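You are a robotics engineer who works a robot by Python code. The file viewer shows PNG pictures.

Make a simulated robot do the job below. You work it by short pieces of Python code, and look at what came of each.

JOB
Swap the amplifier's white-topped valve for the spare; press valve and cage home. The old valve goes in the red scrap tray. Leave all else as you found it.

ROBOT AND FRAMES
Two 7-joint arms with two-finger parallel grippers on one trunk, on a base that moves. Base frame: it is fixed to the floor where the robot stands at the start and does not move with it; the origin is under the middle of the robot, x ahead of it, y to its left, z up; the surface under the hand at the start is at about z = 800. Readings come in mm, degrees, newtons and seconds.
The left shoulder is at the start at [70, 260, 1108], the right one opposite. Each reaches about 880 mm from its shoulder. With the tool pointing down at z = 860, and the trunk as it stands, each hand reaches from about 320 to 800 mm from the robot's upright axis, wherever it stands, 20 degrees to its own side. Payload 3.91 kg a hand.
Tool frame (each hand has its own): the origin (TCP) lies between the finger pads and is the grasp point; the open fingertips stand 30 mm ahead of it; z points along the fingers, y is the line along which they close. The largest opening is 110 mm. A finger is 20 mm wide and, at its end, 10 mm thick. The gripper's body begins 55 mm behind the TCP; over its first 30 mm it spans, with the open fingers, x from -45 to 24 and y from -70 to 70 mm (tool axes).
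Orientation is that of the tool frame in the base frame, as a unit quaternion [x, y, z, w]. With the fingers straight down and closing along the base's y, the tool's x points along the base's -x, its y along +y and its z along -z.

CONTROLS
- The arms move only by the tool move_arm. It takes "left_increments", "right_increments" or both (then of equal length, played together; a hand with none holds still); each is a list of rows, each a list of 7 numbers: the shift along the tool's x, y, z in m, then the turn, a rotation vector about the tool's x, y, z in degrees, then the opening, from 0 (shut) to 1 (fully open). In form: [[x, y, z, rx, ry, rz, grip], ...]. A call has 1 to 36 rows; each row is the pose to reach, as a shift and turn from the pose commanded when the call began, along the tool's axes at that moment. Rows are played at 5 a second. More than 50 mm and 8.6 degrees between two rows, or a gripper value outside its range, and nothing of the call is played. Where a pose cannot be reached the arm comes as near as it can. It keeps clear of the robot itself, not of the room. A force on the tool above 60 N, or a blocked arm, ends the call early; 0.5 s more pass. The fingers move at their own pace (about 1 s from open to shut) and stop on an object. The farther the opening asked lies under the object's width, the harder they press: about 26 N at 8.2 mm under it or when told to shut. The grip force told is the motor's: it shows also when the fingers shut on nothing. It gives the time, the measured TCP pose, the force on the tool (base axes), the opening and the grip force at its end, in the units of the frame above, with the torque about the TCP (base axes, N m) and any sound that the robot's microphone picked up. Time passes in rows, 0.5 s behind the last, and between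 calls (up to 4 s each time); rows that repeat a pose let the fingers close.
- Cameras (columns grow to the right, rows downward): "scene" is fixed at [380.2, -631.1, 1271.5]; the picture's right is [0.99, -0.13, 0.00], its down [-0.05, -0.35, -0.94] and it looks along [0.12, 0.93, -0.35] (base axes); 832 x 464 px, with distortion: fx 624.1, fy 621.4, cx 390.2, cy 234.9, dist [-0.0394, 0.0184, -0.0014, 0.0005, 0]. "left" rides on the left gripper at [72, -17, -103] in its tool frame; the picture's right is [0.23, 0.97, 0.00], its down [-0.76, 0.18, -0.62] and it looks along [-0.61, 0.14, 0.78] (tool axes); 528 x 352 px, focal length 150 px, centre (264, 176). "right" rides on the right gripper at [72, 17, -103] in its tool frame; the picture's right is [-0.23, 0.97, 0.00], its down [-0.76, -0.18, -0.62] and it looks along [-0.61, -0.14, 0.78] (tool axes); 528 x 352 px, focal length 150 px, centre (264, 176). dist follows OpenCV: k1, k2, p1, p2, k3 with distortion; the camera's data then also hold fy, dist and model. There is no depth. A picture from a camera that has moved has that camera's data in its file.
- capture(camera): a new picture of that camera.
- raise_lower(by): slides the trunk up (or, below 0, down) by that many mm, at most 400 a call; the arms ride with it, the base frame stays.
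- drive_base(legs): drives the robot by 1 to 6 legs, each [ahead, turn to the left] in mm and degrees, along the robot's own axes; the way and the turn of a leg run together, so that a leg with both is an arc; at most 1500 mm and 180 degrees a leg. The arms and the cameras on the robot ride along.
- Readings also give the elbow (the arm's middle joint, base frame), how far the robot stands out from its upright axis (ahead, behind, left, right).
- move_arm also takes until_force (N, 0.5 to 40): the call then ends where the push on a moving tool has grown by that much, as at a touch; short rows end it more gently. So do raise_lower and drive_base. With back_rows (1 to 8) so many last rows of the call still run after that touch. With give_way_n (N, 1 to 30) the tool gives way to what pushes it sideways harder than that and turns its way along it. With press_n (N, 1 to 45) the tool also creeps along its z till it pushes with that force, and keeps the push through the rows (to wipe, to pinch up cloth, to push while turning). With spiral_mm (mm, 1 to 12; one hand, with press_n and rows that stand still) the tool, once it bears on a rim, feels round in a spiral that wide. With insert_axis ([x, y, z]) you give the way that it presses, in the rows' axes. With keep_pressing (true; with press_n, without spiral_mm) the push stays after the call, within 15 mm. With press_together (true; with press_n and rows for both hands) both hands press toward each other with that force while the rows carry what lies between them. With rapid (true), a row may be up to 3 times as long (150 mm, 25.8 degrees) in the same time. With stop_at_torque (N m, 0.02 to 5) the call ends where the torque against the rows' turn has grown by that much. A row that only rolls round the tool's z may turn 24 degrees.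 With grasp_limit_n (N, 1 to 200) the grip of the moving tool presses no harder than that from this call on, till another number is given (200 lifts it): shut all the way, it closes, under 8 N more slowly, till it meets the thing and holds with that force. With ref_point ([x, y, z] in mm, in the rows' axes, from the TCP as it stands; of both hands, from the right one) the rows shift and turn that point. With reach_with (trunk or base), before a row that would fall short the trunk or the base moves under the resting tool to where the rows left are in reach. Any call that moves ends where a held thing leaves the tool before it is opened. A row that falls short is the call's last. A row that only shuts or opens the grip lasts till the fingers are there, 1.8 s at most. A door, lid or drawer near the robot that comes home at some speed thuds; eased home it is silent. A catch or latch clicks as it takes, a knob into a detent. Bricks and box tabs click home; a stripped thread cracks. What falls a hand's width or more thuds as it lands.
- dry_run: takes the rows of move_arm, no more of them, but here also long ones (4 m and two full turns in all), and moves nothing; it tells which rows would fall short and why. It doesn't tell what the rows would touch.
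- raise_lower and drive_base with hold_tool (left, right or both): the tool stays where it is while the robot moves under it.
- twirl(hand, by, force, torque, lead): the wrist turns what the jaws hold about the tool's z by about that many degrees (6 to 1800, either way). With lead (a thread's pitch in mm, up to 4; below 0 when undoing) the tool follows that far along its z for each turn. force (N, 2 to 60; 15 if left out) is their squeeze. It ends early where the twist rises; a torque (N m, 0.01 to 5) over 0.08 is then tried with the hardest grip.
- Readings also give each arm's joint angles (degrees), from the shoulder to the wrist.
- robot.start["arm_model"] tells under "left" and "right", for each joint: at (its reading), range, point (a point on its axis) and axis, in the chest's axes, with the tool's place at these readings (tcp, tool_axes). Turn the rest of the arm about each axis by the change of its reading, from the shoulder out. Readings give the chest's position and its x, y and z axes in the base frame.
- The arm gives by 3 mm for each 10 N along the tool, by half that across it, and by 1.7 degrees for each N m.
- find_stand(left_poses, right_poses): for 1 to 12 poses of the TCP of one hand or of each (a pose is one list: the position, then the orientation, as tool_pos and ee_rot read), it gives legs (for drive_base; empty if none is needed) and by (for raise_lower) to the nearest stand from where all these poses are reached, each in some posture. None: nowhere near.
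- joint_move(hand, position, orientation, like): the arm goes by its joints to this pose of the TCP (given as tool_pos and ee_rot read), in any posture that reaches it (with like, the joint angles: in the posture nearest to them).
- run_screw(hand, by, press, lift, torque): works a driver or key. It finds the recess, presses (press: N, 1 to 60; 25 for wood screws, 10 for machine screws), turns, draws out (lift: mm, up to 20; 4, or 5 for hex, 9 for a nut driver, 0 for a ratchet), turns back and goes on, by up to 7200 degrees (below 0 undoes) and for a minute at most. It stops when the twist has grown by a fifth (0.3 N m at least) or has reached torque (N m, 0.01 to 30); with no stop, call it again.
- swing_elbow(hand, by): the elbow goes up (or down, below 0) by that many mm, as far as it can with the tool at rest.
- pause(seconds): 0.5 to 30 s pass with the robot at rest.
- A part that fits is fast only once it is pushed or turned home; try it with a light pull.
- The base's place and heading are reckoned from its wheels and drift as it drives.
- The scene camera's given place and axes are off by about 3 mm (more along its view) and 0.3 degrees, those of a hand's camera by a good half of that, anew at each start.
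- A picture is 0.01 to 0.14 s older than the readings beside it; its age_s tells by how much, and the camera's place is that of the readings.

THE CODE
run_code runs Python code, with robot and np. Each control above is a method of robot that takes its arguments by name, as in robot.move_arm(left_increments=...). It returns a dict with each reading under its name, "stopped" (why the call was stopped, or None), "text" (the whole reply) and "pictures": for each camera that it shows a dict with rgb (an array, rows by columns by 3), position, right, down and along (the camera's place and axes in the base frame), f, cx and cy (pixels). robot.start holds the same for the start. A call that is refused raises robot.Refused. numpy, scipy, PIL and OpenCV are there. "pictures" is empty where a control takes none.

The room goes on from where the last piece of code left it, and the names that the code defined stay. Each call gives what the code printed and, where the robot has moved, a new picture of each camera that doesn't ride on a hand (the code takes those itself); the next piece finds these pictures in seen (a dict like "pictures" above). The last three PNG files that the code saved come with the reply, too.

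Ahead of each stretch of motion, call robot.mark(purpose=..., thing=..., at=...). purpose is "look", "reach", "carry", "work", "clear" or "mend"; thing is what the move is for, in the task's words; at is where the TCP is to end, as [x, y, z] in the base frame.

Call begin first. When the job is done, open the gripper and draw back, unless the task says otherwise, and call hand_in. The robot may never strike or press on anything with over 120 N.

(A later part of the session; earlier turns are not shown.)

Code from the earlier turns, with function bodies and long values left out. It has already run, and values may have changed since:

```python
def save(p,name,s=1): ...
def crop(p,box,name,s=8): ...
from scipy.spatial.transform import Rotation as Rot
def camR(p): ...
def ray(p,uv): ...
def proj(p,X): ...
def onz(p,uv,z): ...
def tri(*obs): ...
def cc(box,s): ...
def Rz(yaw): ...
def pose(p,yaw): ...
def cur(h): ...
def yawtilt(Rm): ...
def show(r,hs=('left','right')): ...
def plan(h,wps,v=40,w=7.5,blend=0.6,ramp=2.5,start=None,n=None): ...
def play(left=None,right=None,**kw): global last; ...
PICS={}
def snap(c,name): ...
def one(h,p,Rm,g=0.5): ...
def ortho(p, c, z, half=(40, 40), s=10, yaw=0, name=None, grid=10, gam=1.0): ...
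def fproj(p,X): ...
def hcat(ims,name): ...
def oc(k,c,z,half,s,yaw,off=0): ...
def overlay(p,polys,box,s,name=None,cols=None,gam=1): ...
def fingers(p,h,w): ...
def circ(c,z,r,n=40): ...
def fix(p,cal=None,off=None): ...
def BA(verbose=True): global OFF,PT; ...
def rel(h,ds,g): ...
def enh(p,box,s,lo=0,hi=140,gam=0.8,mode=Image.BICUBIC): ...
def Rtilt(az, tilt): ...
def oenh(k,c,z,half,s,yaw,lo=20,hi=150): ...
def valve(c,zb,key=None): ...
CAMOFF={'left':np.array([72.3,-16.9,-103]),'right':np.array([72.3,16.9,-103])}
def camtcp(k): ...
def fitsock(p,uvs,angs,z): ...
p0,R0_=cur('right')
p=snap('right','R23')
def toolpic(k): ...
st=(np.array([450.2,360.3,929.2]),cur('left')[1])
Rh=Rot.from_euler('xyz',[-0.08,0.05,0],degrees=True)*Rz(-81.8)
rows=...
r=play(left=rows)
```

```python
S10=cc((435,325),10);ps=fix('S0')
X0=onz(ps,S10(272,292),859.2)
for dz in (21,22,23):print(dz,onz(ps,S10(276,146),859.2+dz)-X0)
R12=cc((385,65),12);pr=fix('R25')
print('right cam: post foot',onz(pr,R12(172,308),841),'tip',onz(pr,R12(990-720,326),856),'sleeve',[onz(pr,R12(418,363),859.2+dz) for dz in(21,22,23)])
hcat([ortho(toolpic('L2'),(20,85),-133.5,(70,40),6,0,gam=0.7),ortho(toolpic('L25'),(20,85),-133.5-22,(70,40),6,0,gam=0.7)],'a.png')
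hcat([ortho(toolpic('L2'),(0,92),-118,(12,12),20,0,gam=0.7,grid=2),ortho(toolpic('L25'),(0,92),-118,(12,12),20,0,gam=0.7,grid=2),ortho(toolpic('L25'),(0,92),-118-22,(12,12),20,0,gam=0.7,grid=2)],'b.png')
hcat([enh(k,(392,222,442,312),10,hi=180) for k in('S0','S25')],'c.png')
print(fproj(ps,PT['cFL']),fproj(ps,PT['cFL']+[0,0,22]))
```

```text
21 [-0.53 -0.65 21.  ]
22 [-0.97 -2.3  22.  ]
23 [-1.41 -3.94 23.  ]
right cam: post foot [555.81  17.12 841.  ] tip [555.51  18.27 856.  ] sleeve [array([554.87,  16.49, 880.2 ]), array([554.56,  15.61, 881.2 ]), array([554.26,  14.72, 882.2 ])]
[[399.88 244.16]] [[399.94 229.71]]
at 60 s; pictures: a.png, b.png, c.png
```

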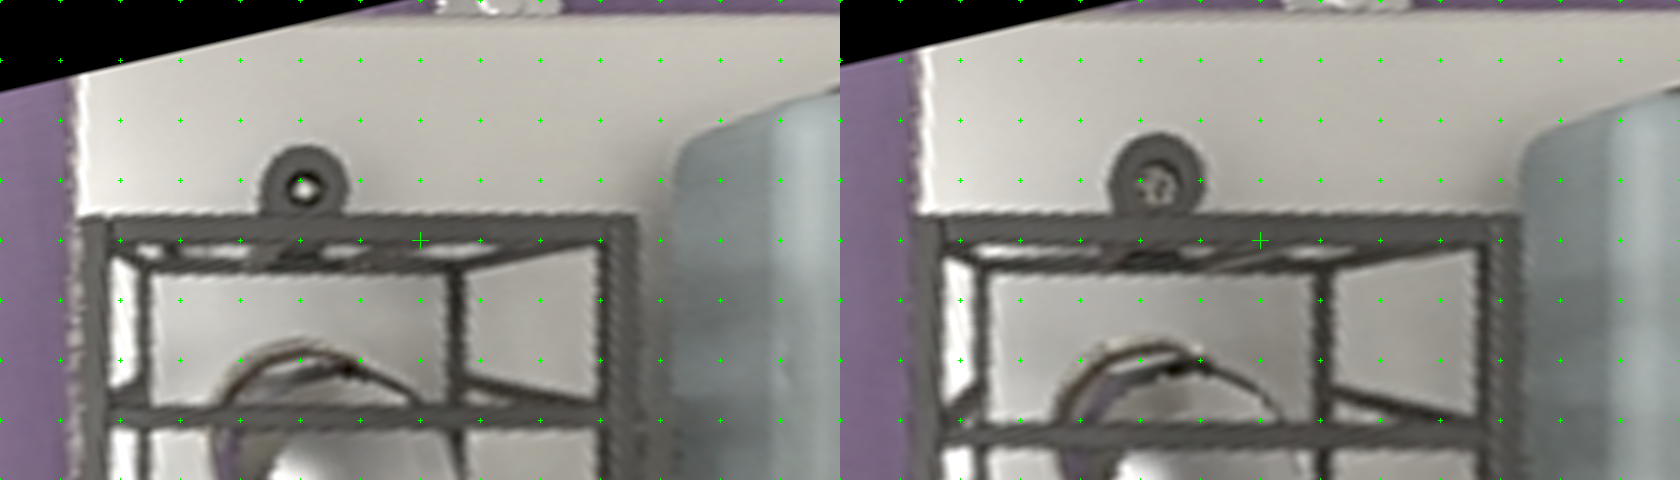

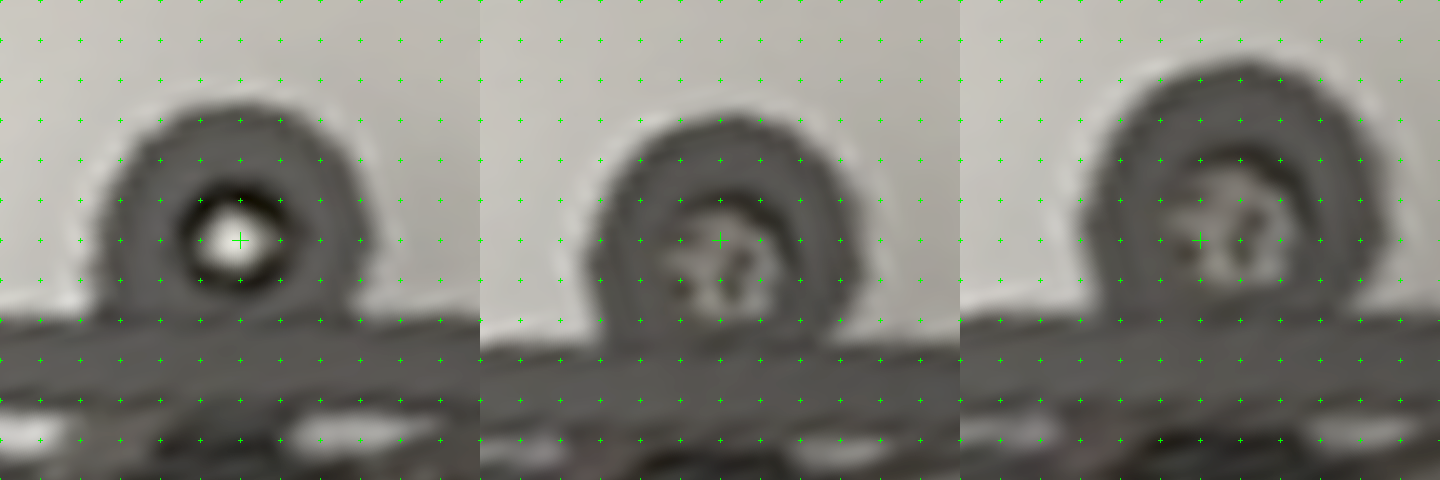

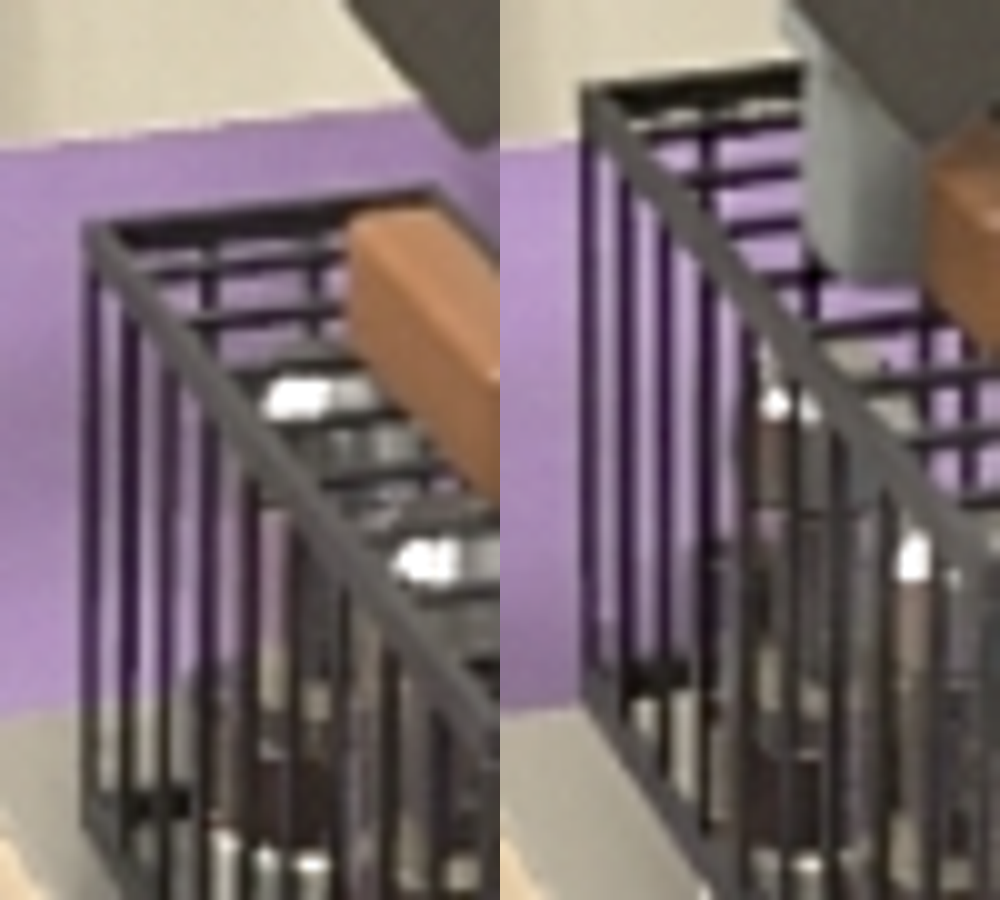

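```python
robot.mark(purpose='work',thing='cage onto its posts',at=[542.3,111.3,974.5])
r=play(left=rel('left',[[0.65,1.3,-z] for z in np.arange(1,25,2)],0),until_force=5)
l=snap('left','L26');snap('scene','S26');snap('right','R26');print(camtcp('L26')[0])
hcat([ortho(toolpic(k),(0,92),-118,(12,12),20,0,gam=0.7,grid=2) for k in('L2','L25','L26')],'a.png')
hcat([enh(k,(390,280,490,380),7,hi=180) for k in('S0','S26')],'b.png')
```

```text
t 62.7 stopped: None
left [543.0, 111.7, 976.0] [  0.08  -0.09 -81.81] F [-0.3, -0.5, 2.5] T [0.05, 0.08, 0.02] w 13.5 ff 25.9 q [123.2, 10.3, -120.2, 93.5, -64.3, 30.9, 89.8]
  | left joints allow a turn about the tool's z of: [270.0, -80.0]
  | chest position: [-0.6, 0.2, 1108.1]
[542.88 112.31 975.13]
at 63 s; pictures: scene, a.png, b.png
```

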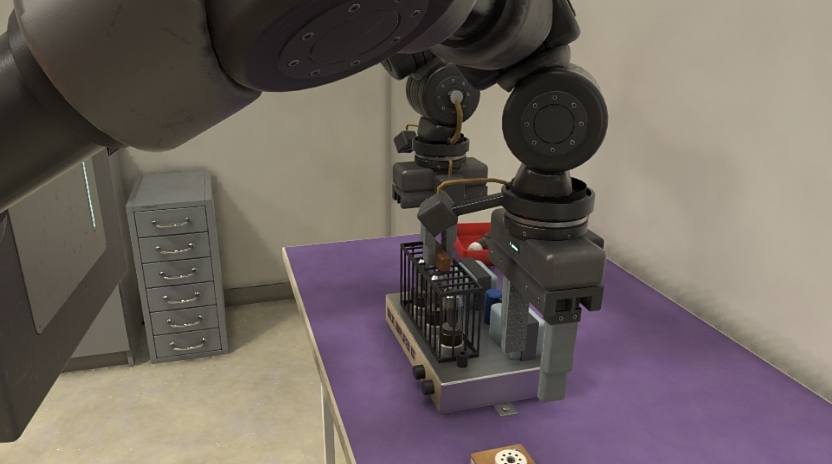

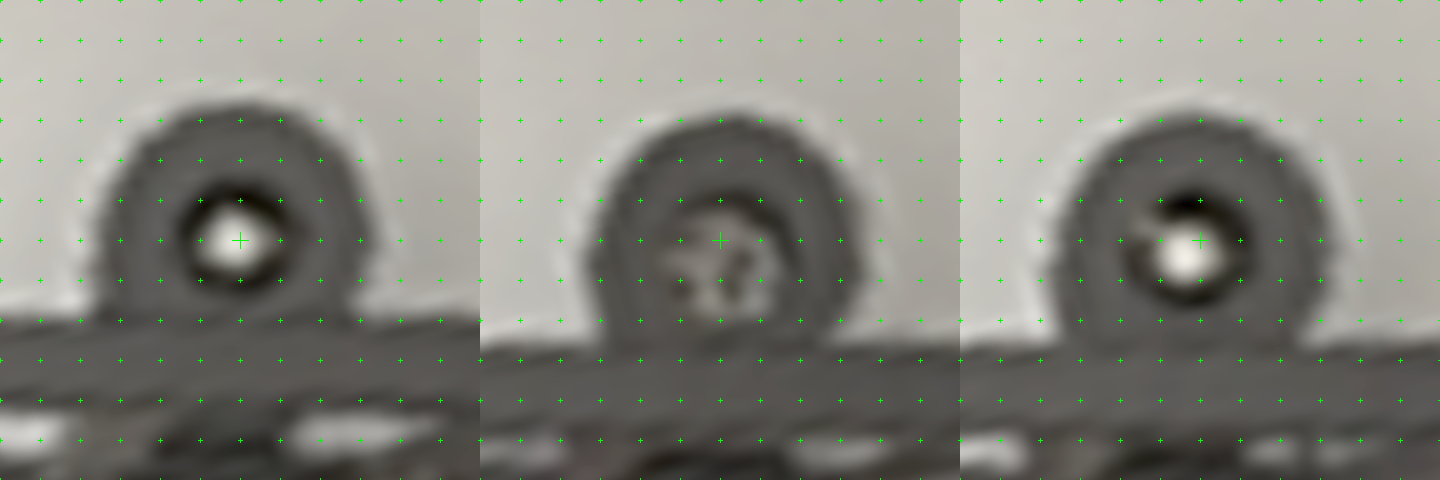

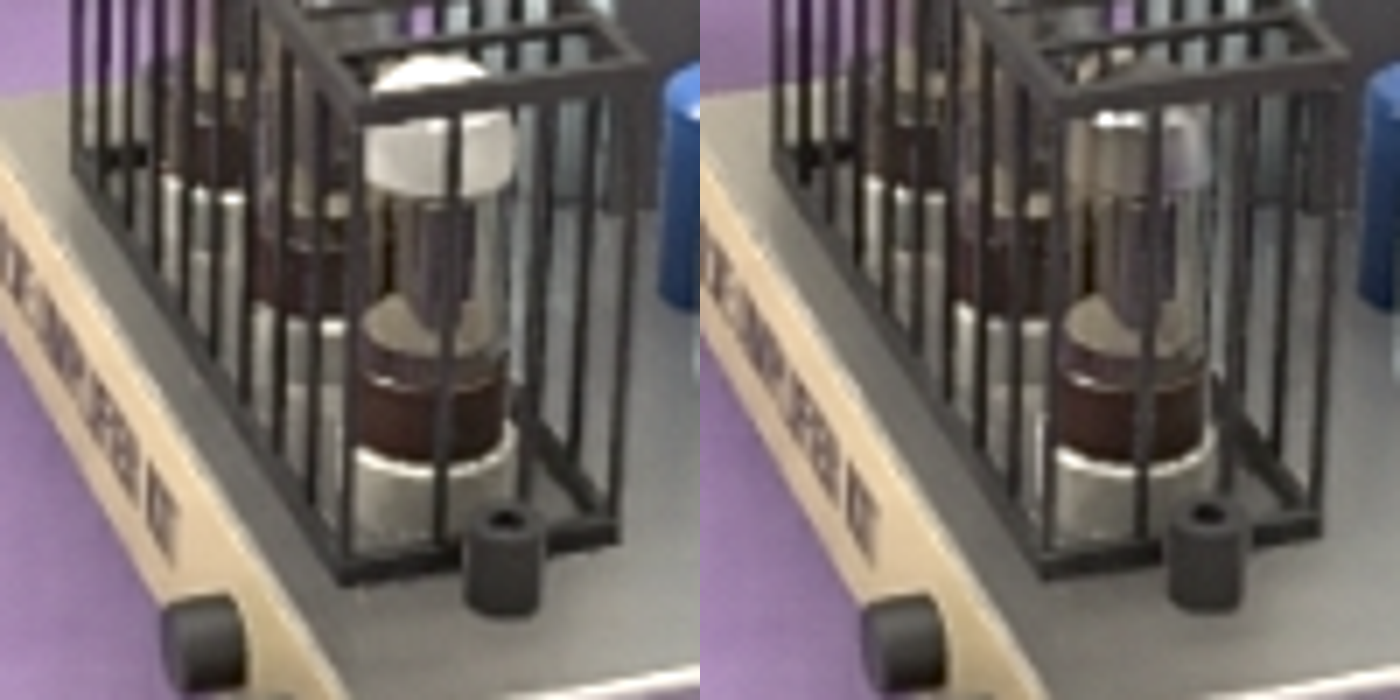

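```python
r=play(left=[[0,0,0,0,0,0,0]]*7,press_n=22)
l=snap('left','L27');snap('scene','S27');snap('right','R27');print(camtcp('L27')[0])
hcat([ortho(toolpic(k),(0,20),-36,(35,80),6,0,gam=0.7) for k in('L2','L26','L27')],'a.png')
hcat([enh(k,(390,280,490,380),7,hi=180) for k in('S0','S27')],'b.png')
```

```text
t 64.3 stopped: None
left [543.6, 111.7, 974.4] [  0.47  -0.2  -81.65] F [0.0, 2.0, 19.6] T [0.07, 0.11, 0.0] w 13.5 ff 26.0 q [122.9, 10.4, -120.1, 93.5, -64.3, 30.4, 89.9]
  | left_mean force: [0.9, 1.55, 17.41]
  | right_mean force: [0.03, -0.24, -0.07]
  | left joints allow a turn about the tool's z of: [270.0, -80.0]
  | chest position: [-2.1, -1.4, 1107.9]
  | heard: snap
[542.01 112.49 974.19]
at 64 s; pictures: scene, a.png, b.png
```

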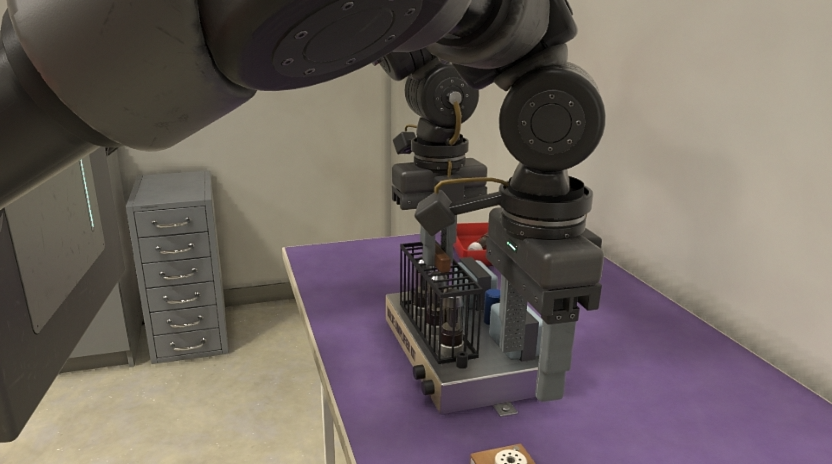

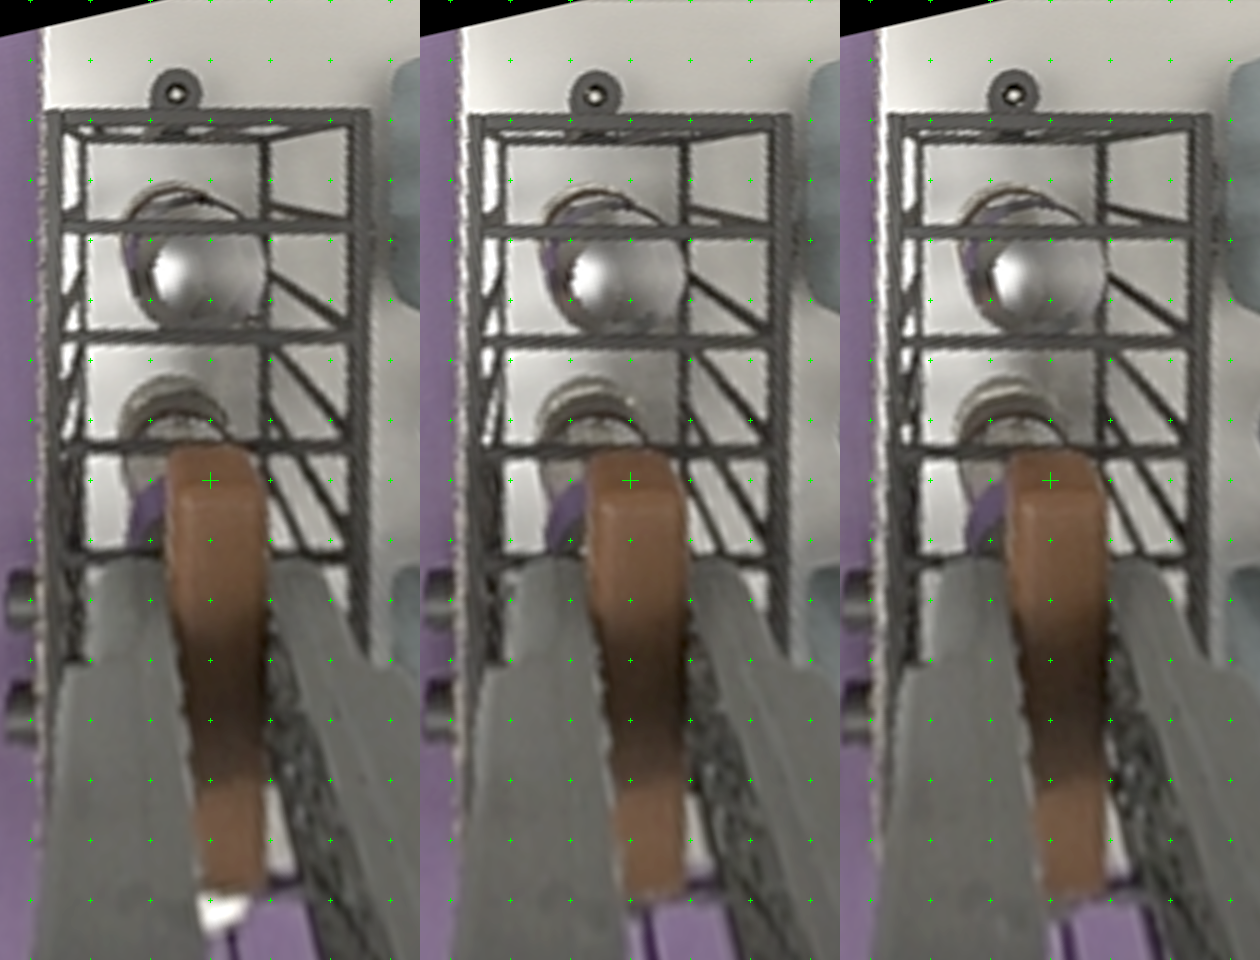

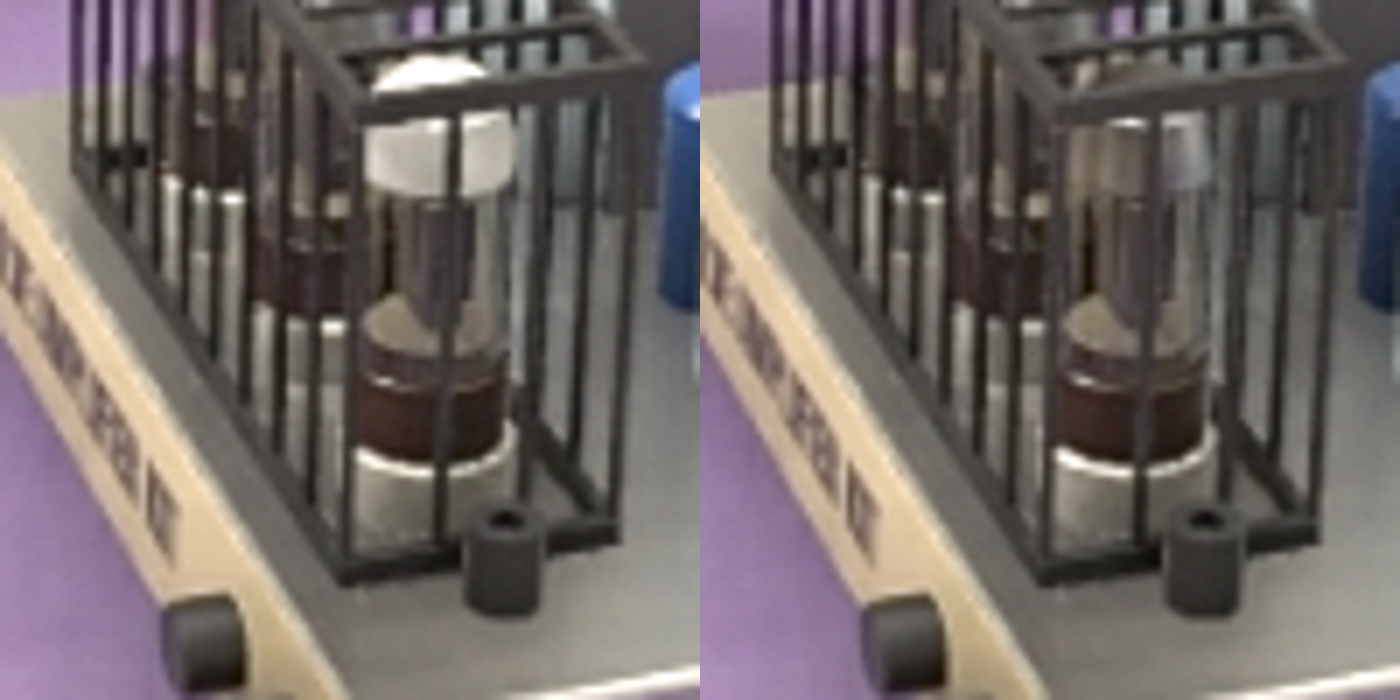

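```python
robot.mark(purpose='work',thing='cage, light test pull',at=[543,111.7,975])
r=play(left=[[0,0,-z/1000,0,0,0,0] for z in (2.5,5,6.8,7.8,8.5,9.1,9.7,10.3,10.9)],until_force=4.5)
snap('scene','S28')
hcat([enh(k,(390,280,490,380),7,hi=180) for k in('S0','S28')],'b.png')
```

```text
t 66.3 stopped: None
left [543.7, 111.7, 974.4] [  0.15  -0.17 -81.65] F [-1.6, -1.2, -5.6] T [-0.02, -0.07, 0.01] w 13.5 ff 25.8 q [122.9, 10.5, -119.9, 93.7, -64.5, 30.6, 89.9]
  | left joints allow a turn about the tool's z of: [270.0, -80.0]
  | chest position: [0.1, -0.5, 1108.0]
at 66 s; pictures: scene, b.png
```

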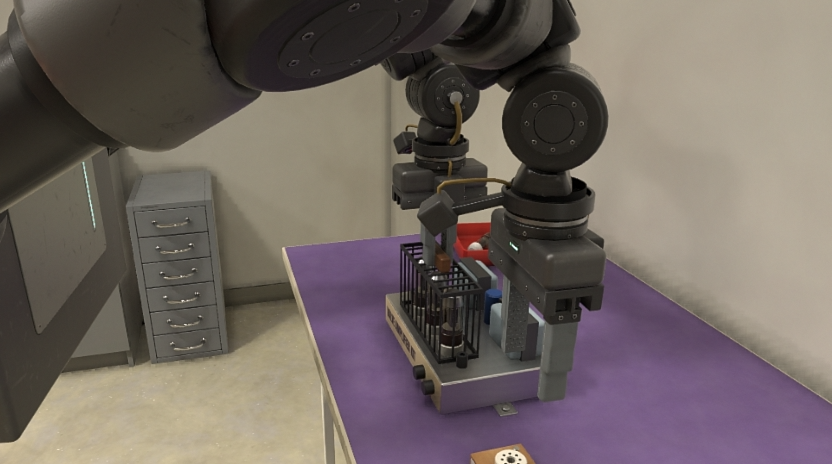

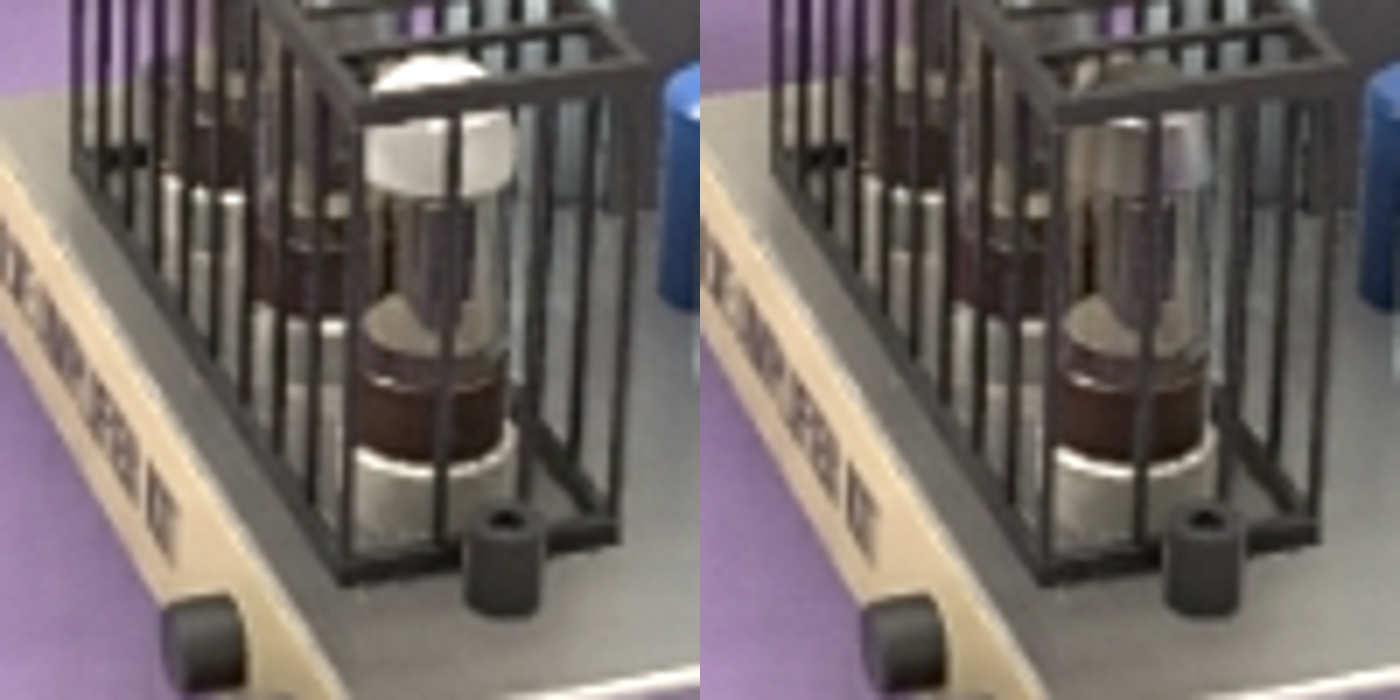

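```python
robot.mark(purpose='clear',thing='cage',at=[510,260,1090])
r=play(left=[[0,0,0,0,0,0,0.35]])
p0,R0_=cur('left')
if r['left_gripper_width']>25:
    r=play(left=plan('left',[(p0+[0,0,65],R0_,0.6),([510,260,1090],R0_,1.0)]))
l=snap('left','L29');s=snap('scene','S29');p=snap('right','R29')
hcat([enh(k,(380,210,520,464),5,hi=230) for k in('S0','S29')],'a.png');save(l,'b.png',2);save(p,'c.png',2)
```

```text
t 68.0 stopped: None
left [544.0, 111.6, 974.4] [ -0.01  -0.16 -81.72] F [-0.7, -0.2, 0.0] T [-0.02, 0.01, 0.0] w 38.3 ff 0.0 q [122.9, 10.4, -119.9, 93.5, -64.6, 30.7, 89.8]
  | left_mean force: [-0.66, -0.2, -0.84]
  | right_mean force: [-0.22, -0.14, 0.0]
  | left joints allow a turn about the tool's z of: [270.0, -80.0]
  | chest position: [-0.1, -0.5, 1108.1]
t 70.1 stopped: None
left [508.1, 260.4, 1091.3] [  0.14  -0.33 -82.05] F [0.3, 0.7, -0.3] T [-0.01, 0.0, -0.01] w 108.1 ff 0.1 q [140.7, 27.3, -125.9, 99.8, -74.0, 41.4, 72.1]
  | left joints allow a turn about the tool's z of: [250.0, -100.0]
  | chest position: [-0.1, -0.7, 1107.8]
at 70 s; pictures: scene, a.png, b.png, c.png
```

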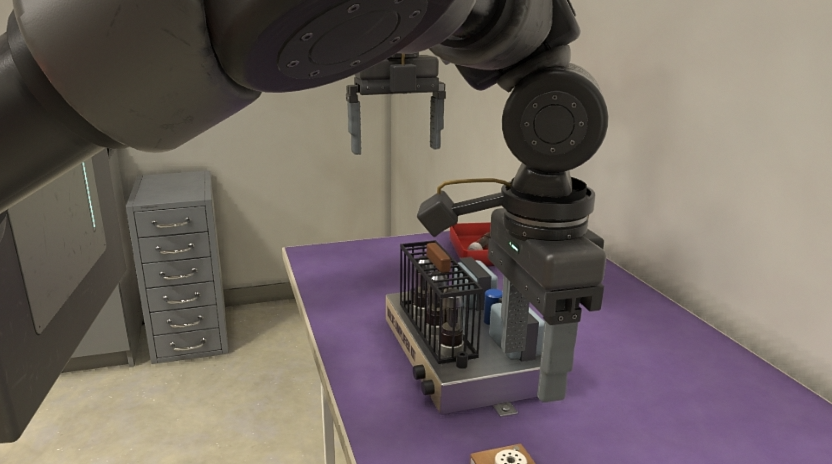

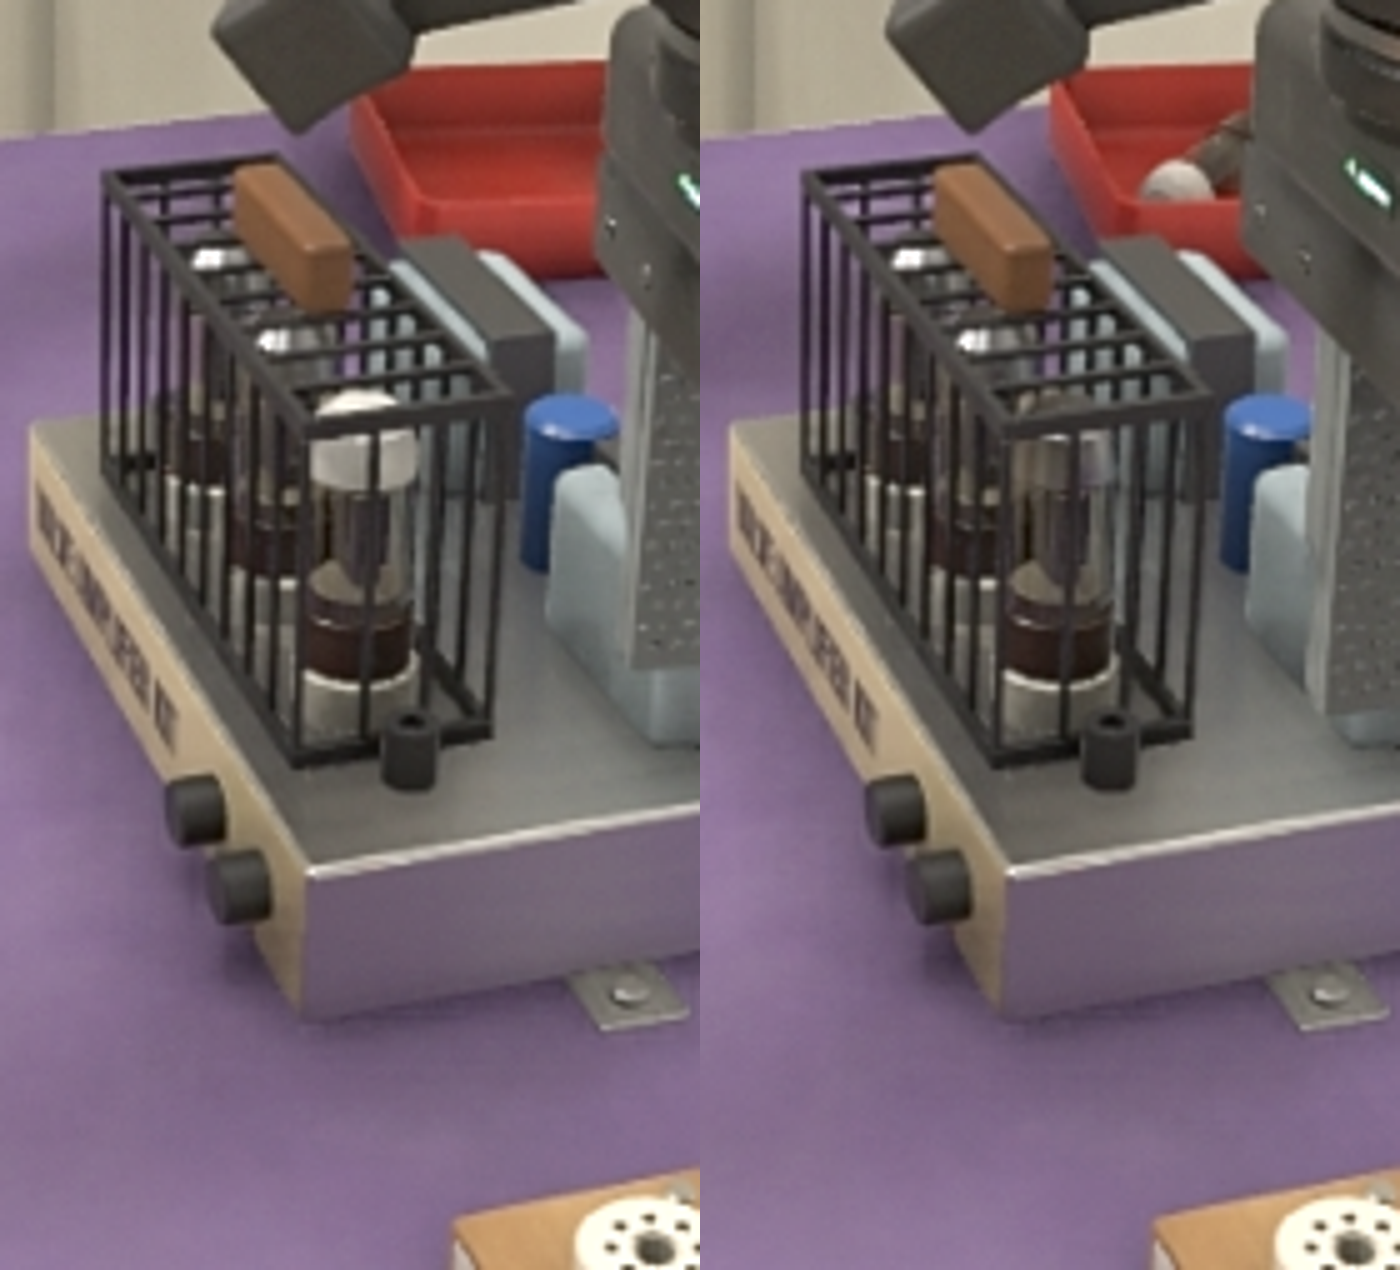

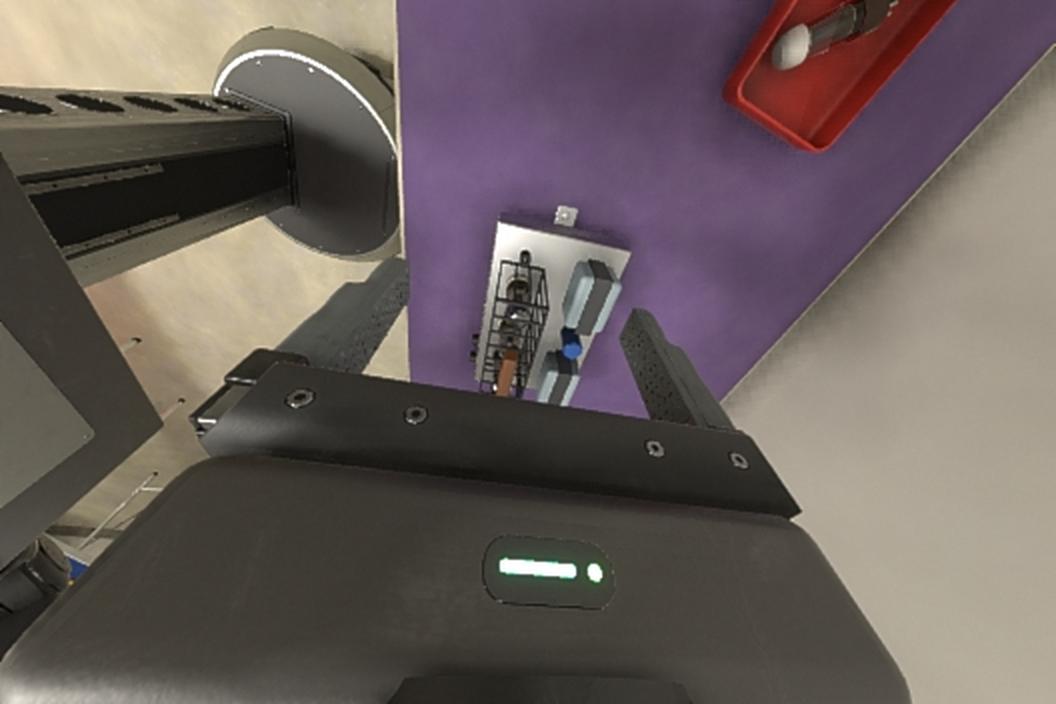

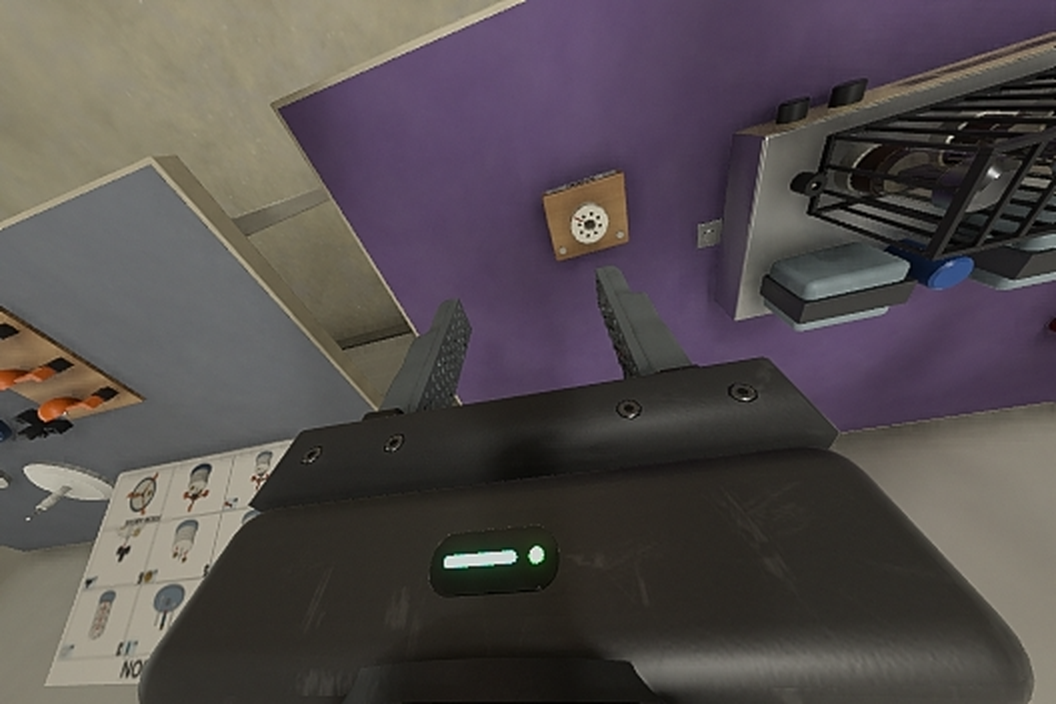

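Request:
hand_in()

```text
Handed in.
```

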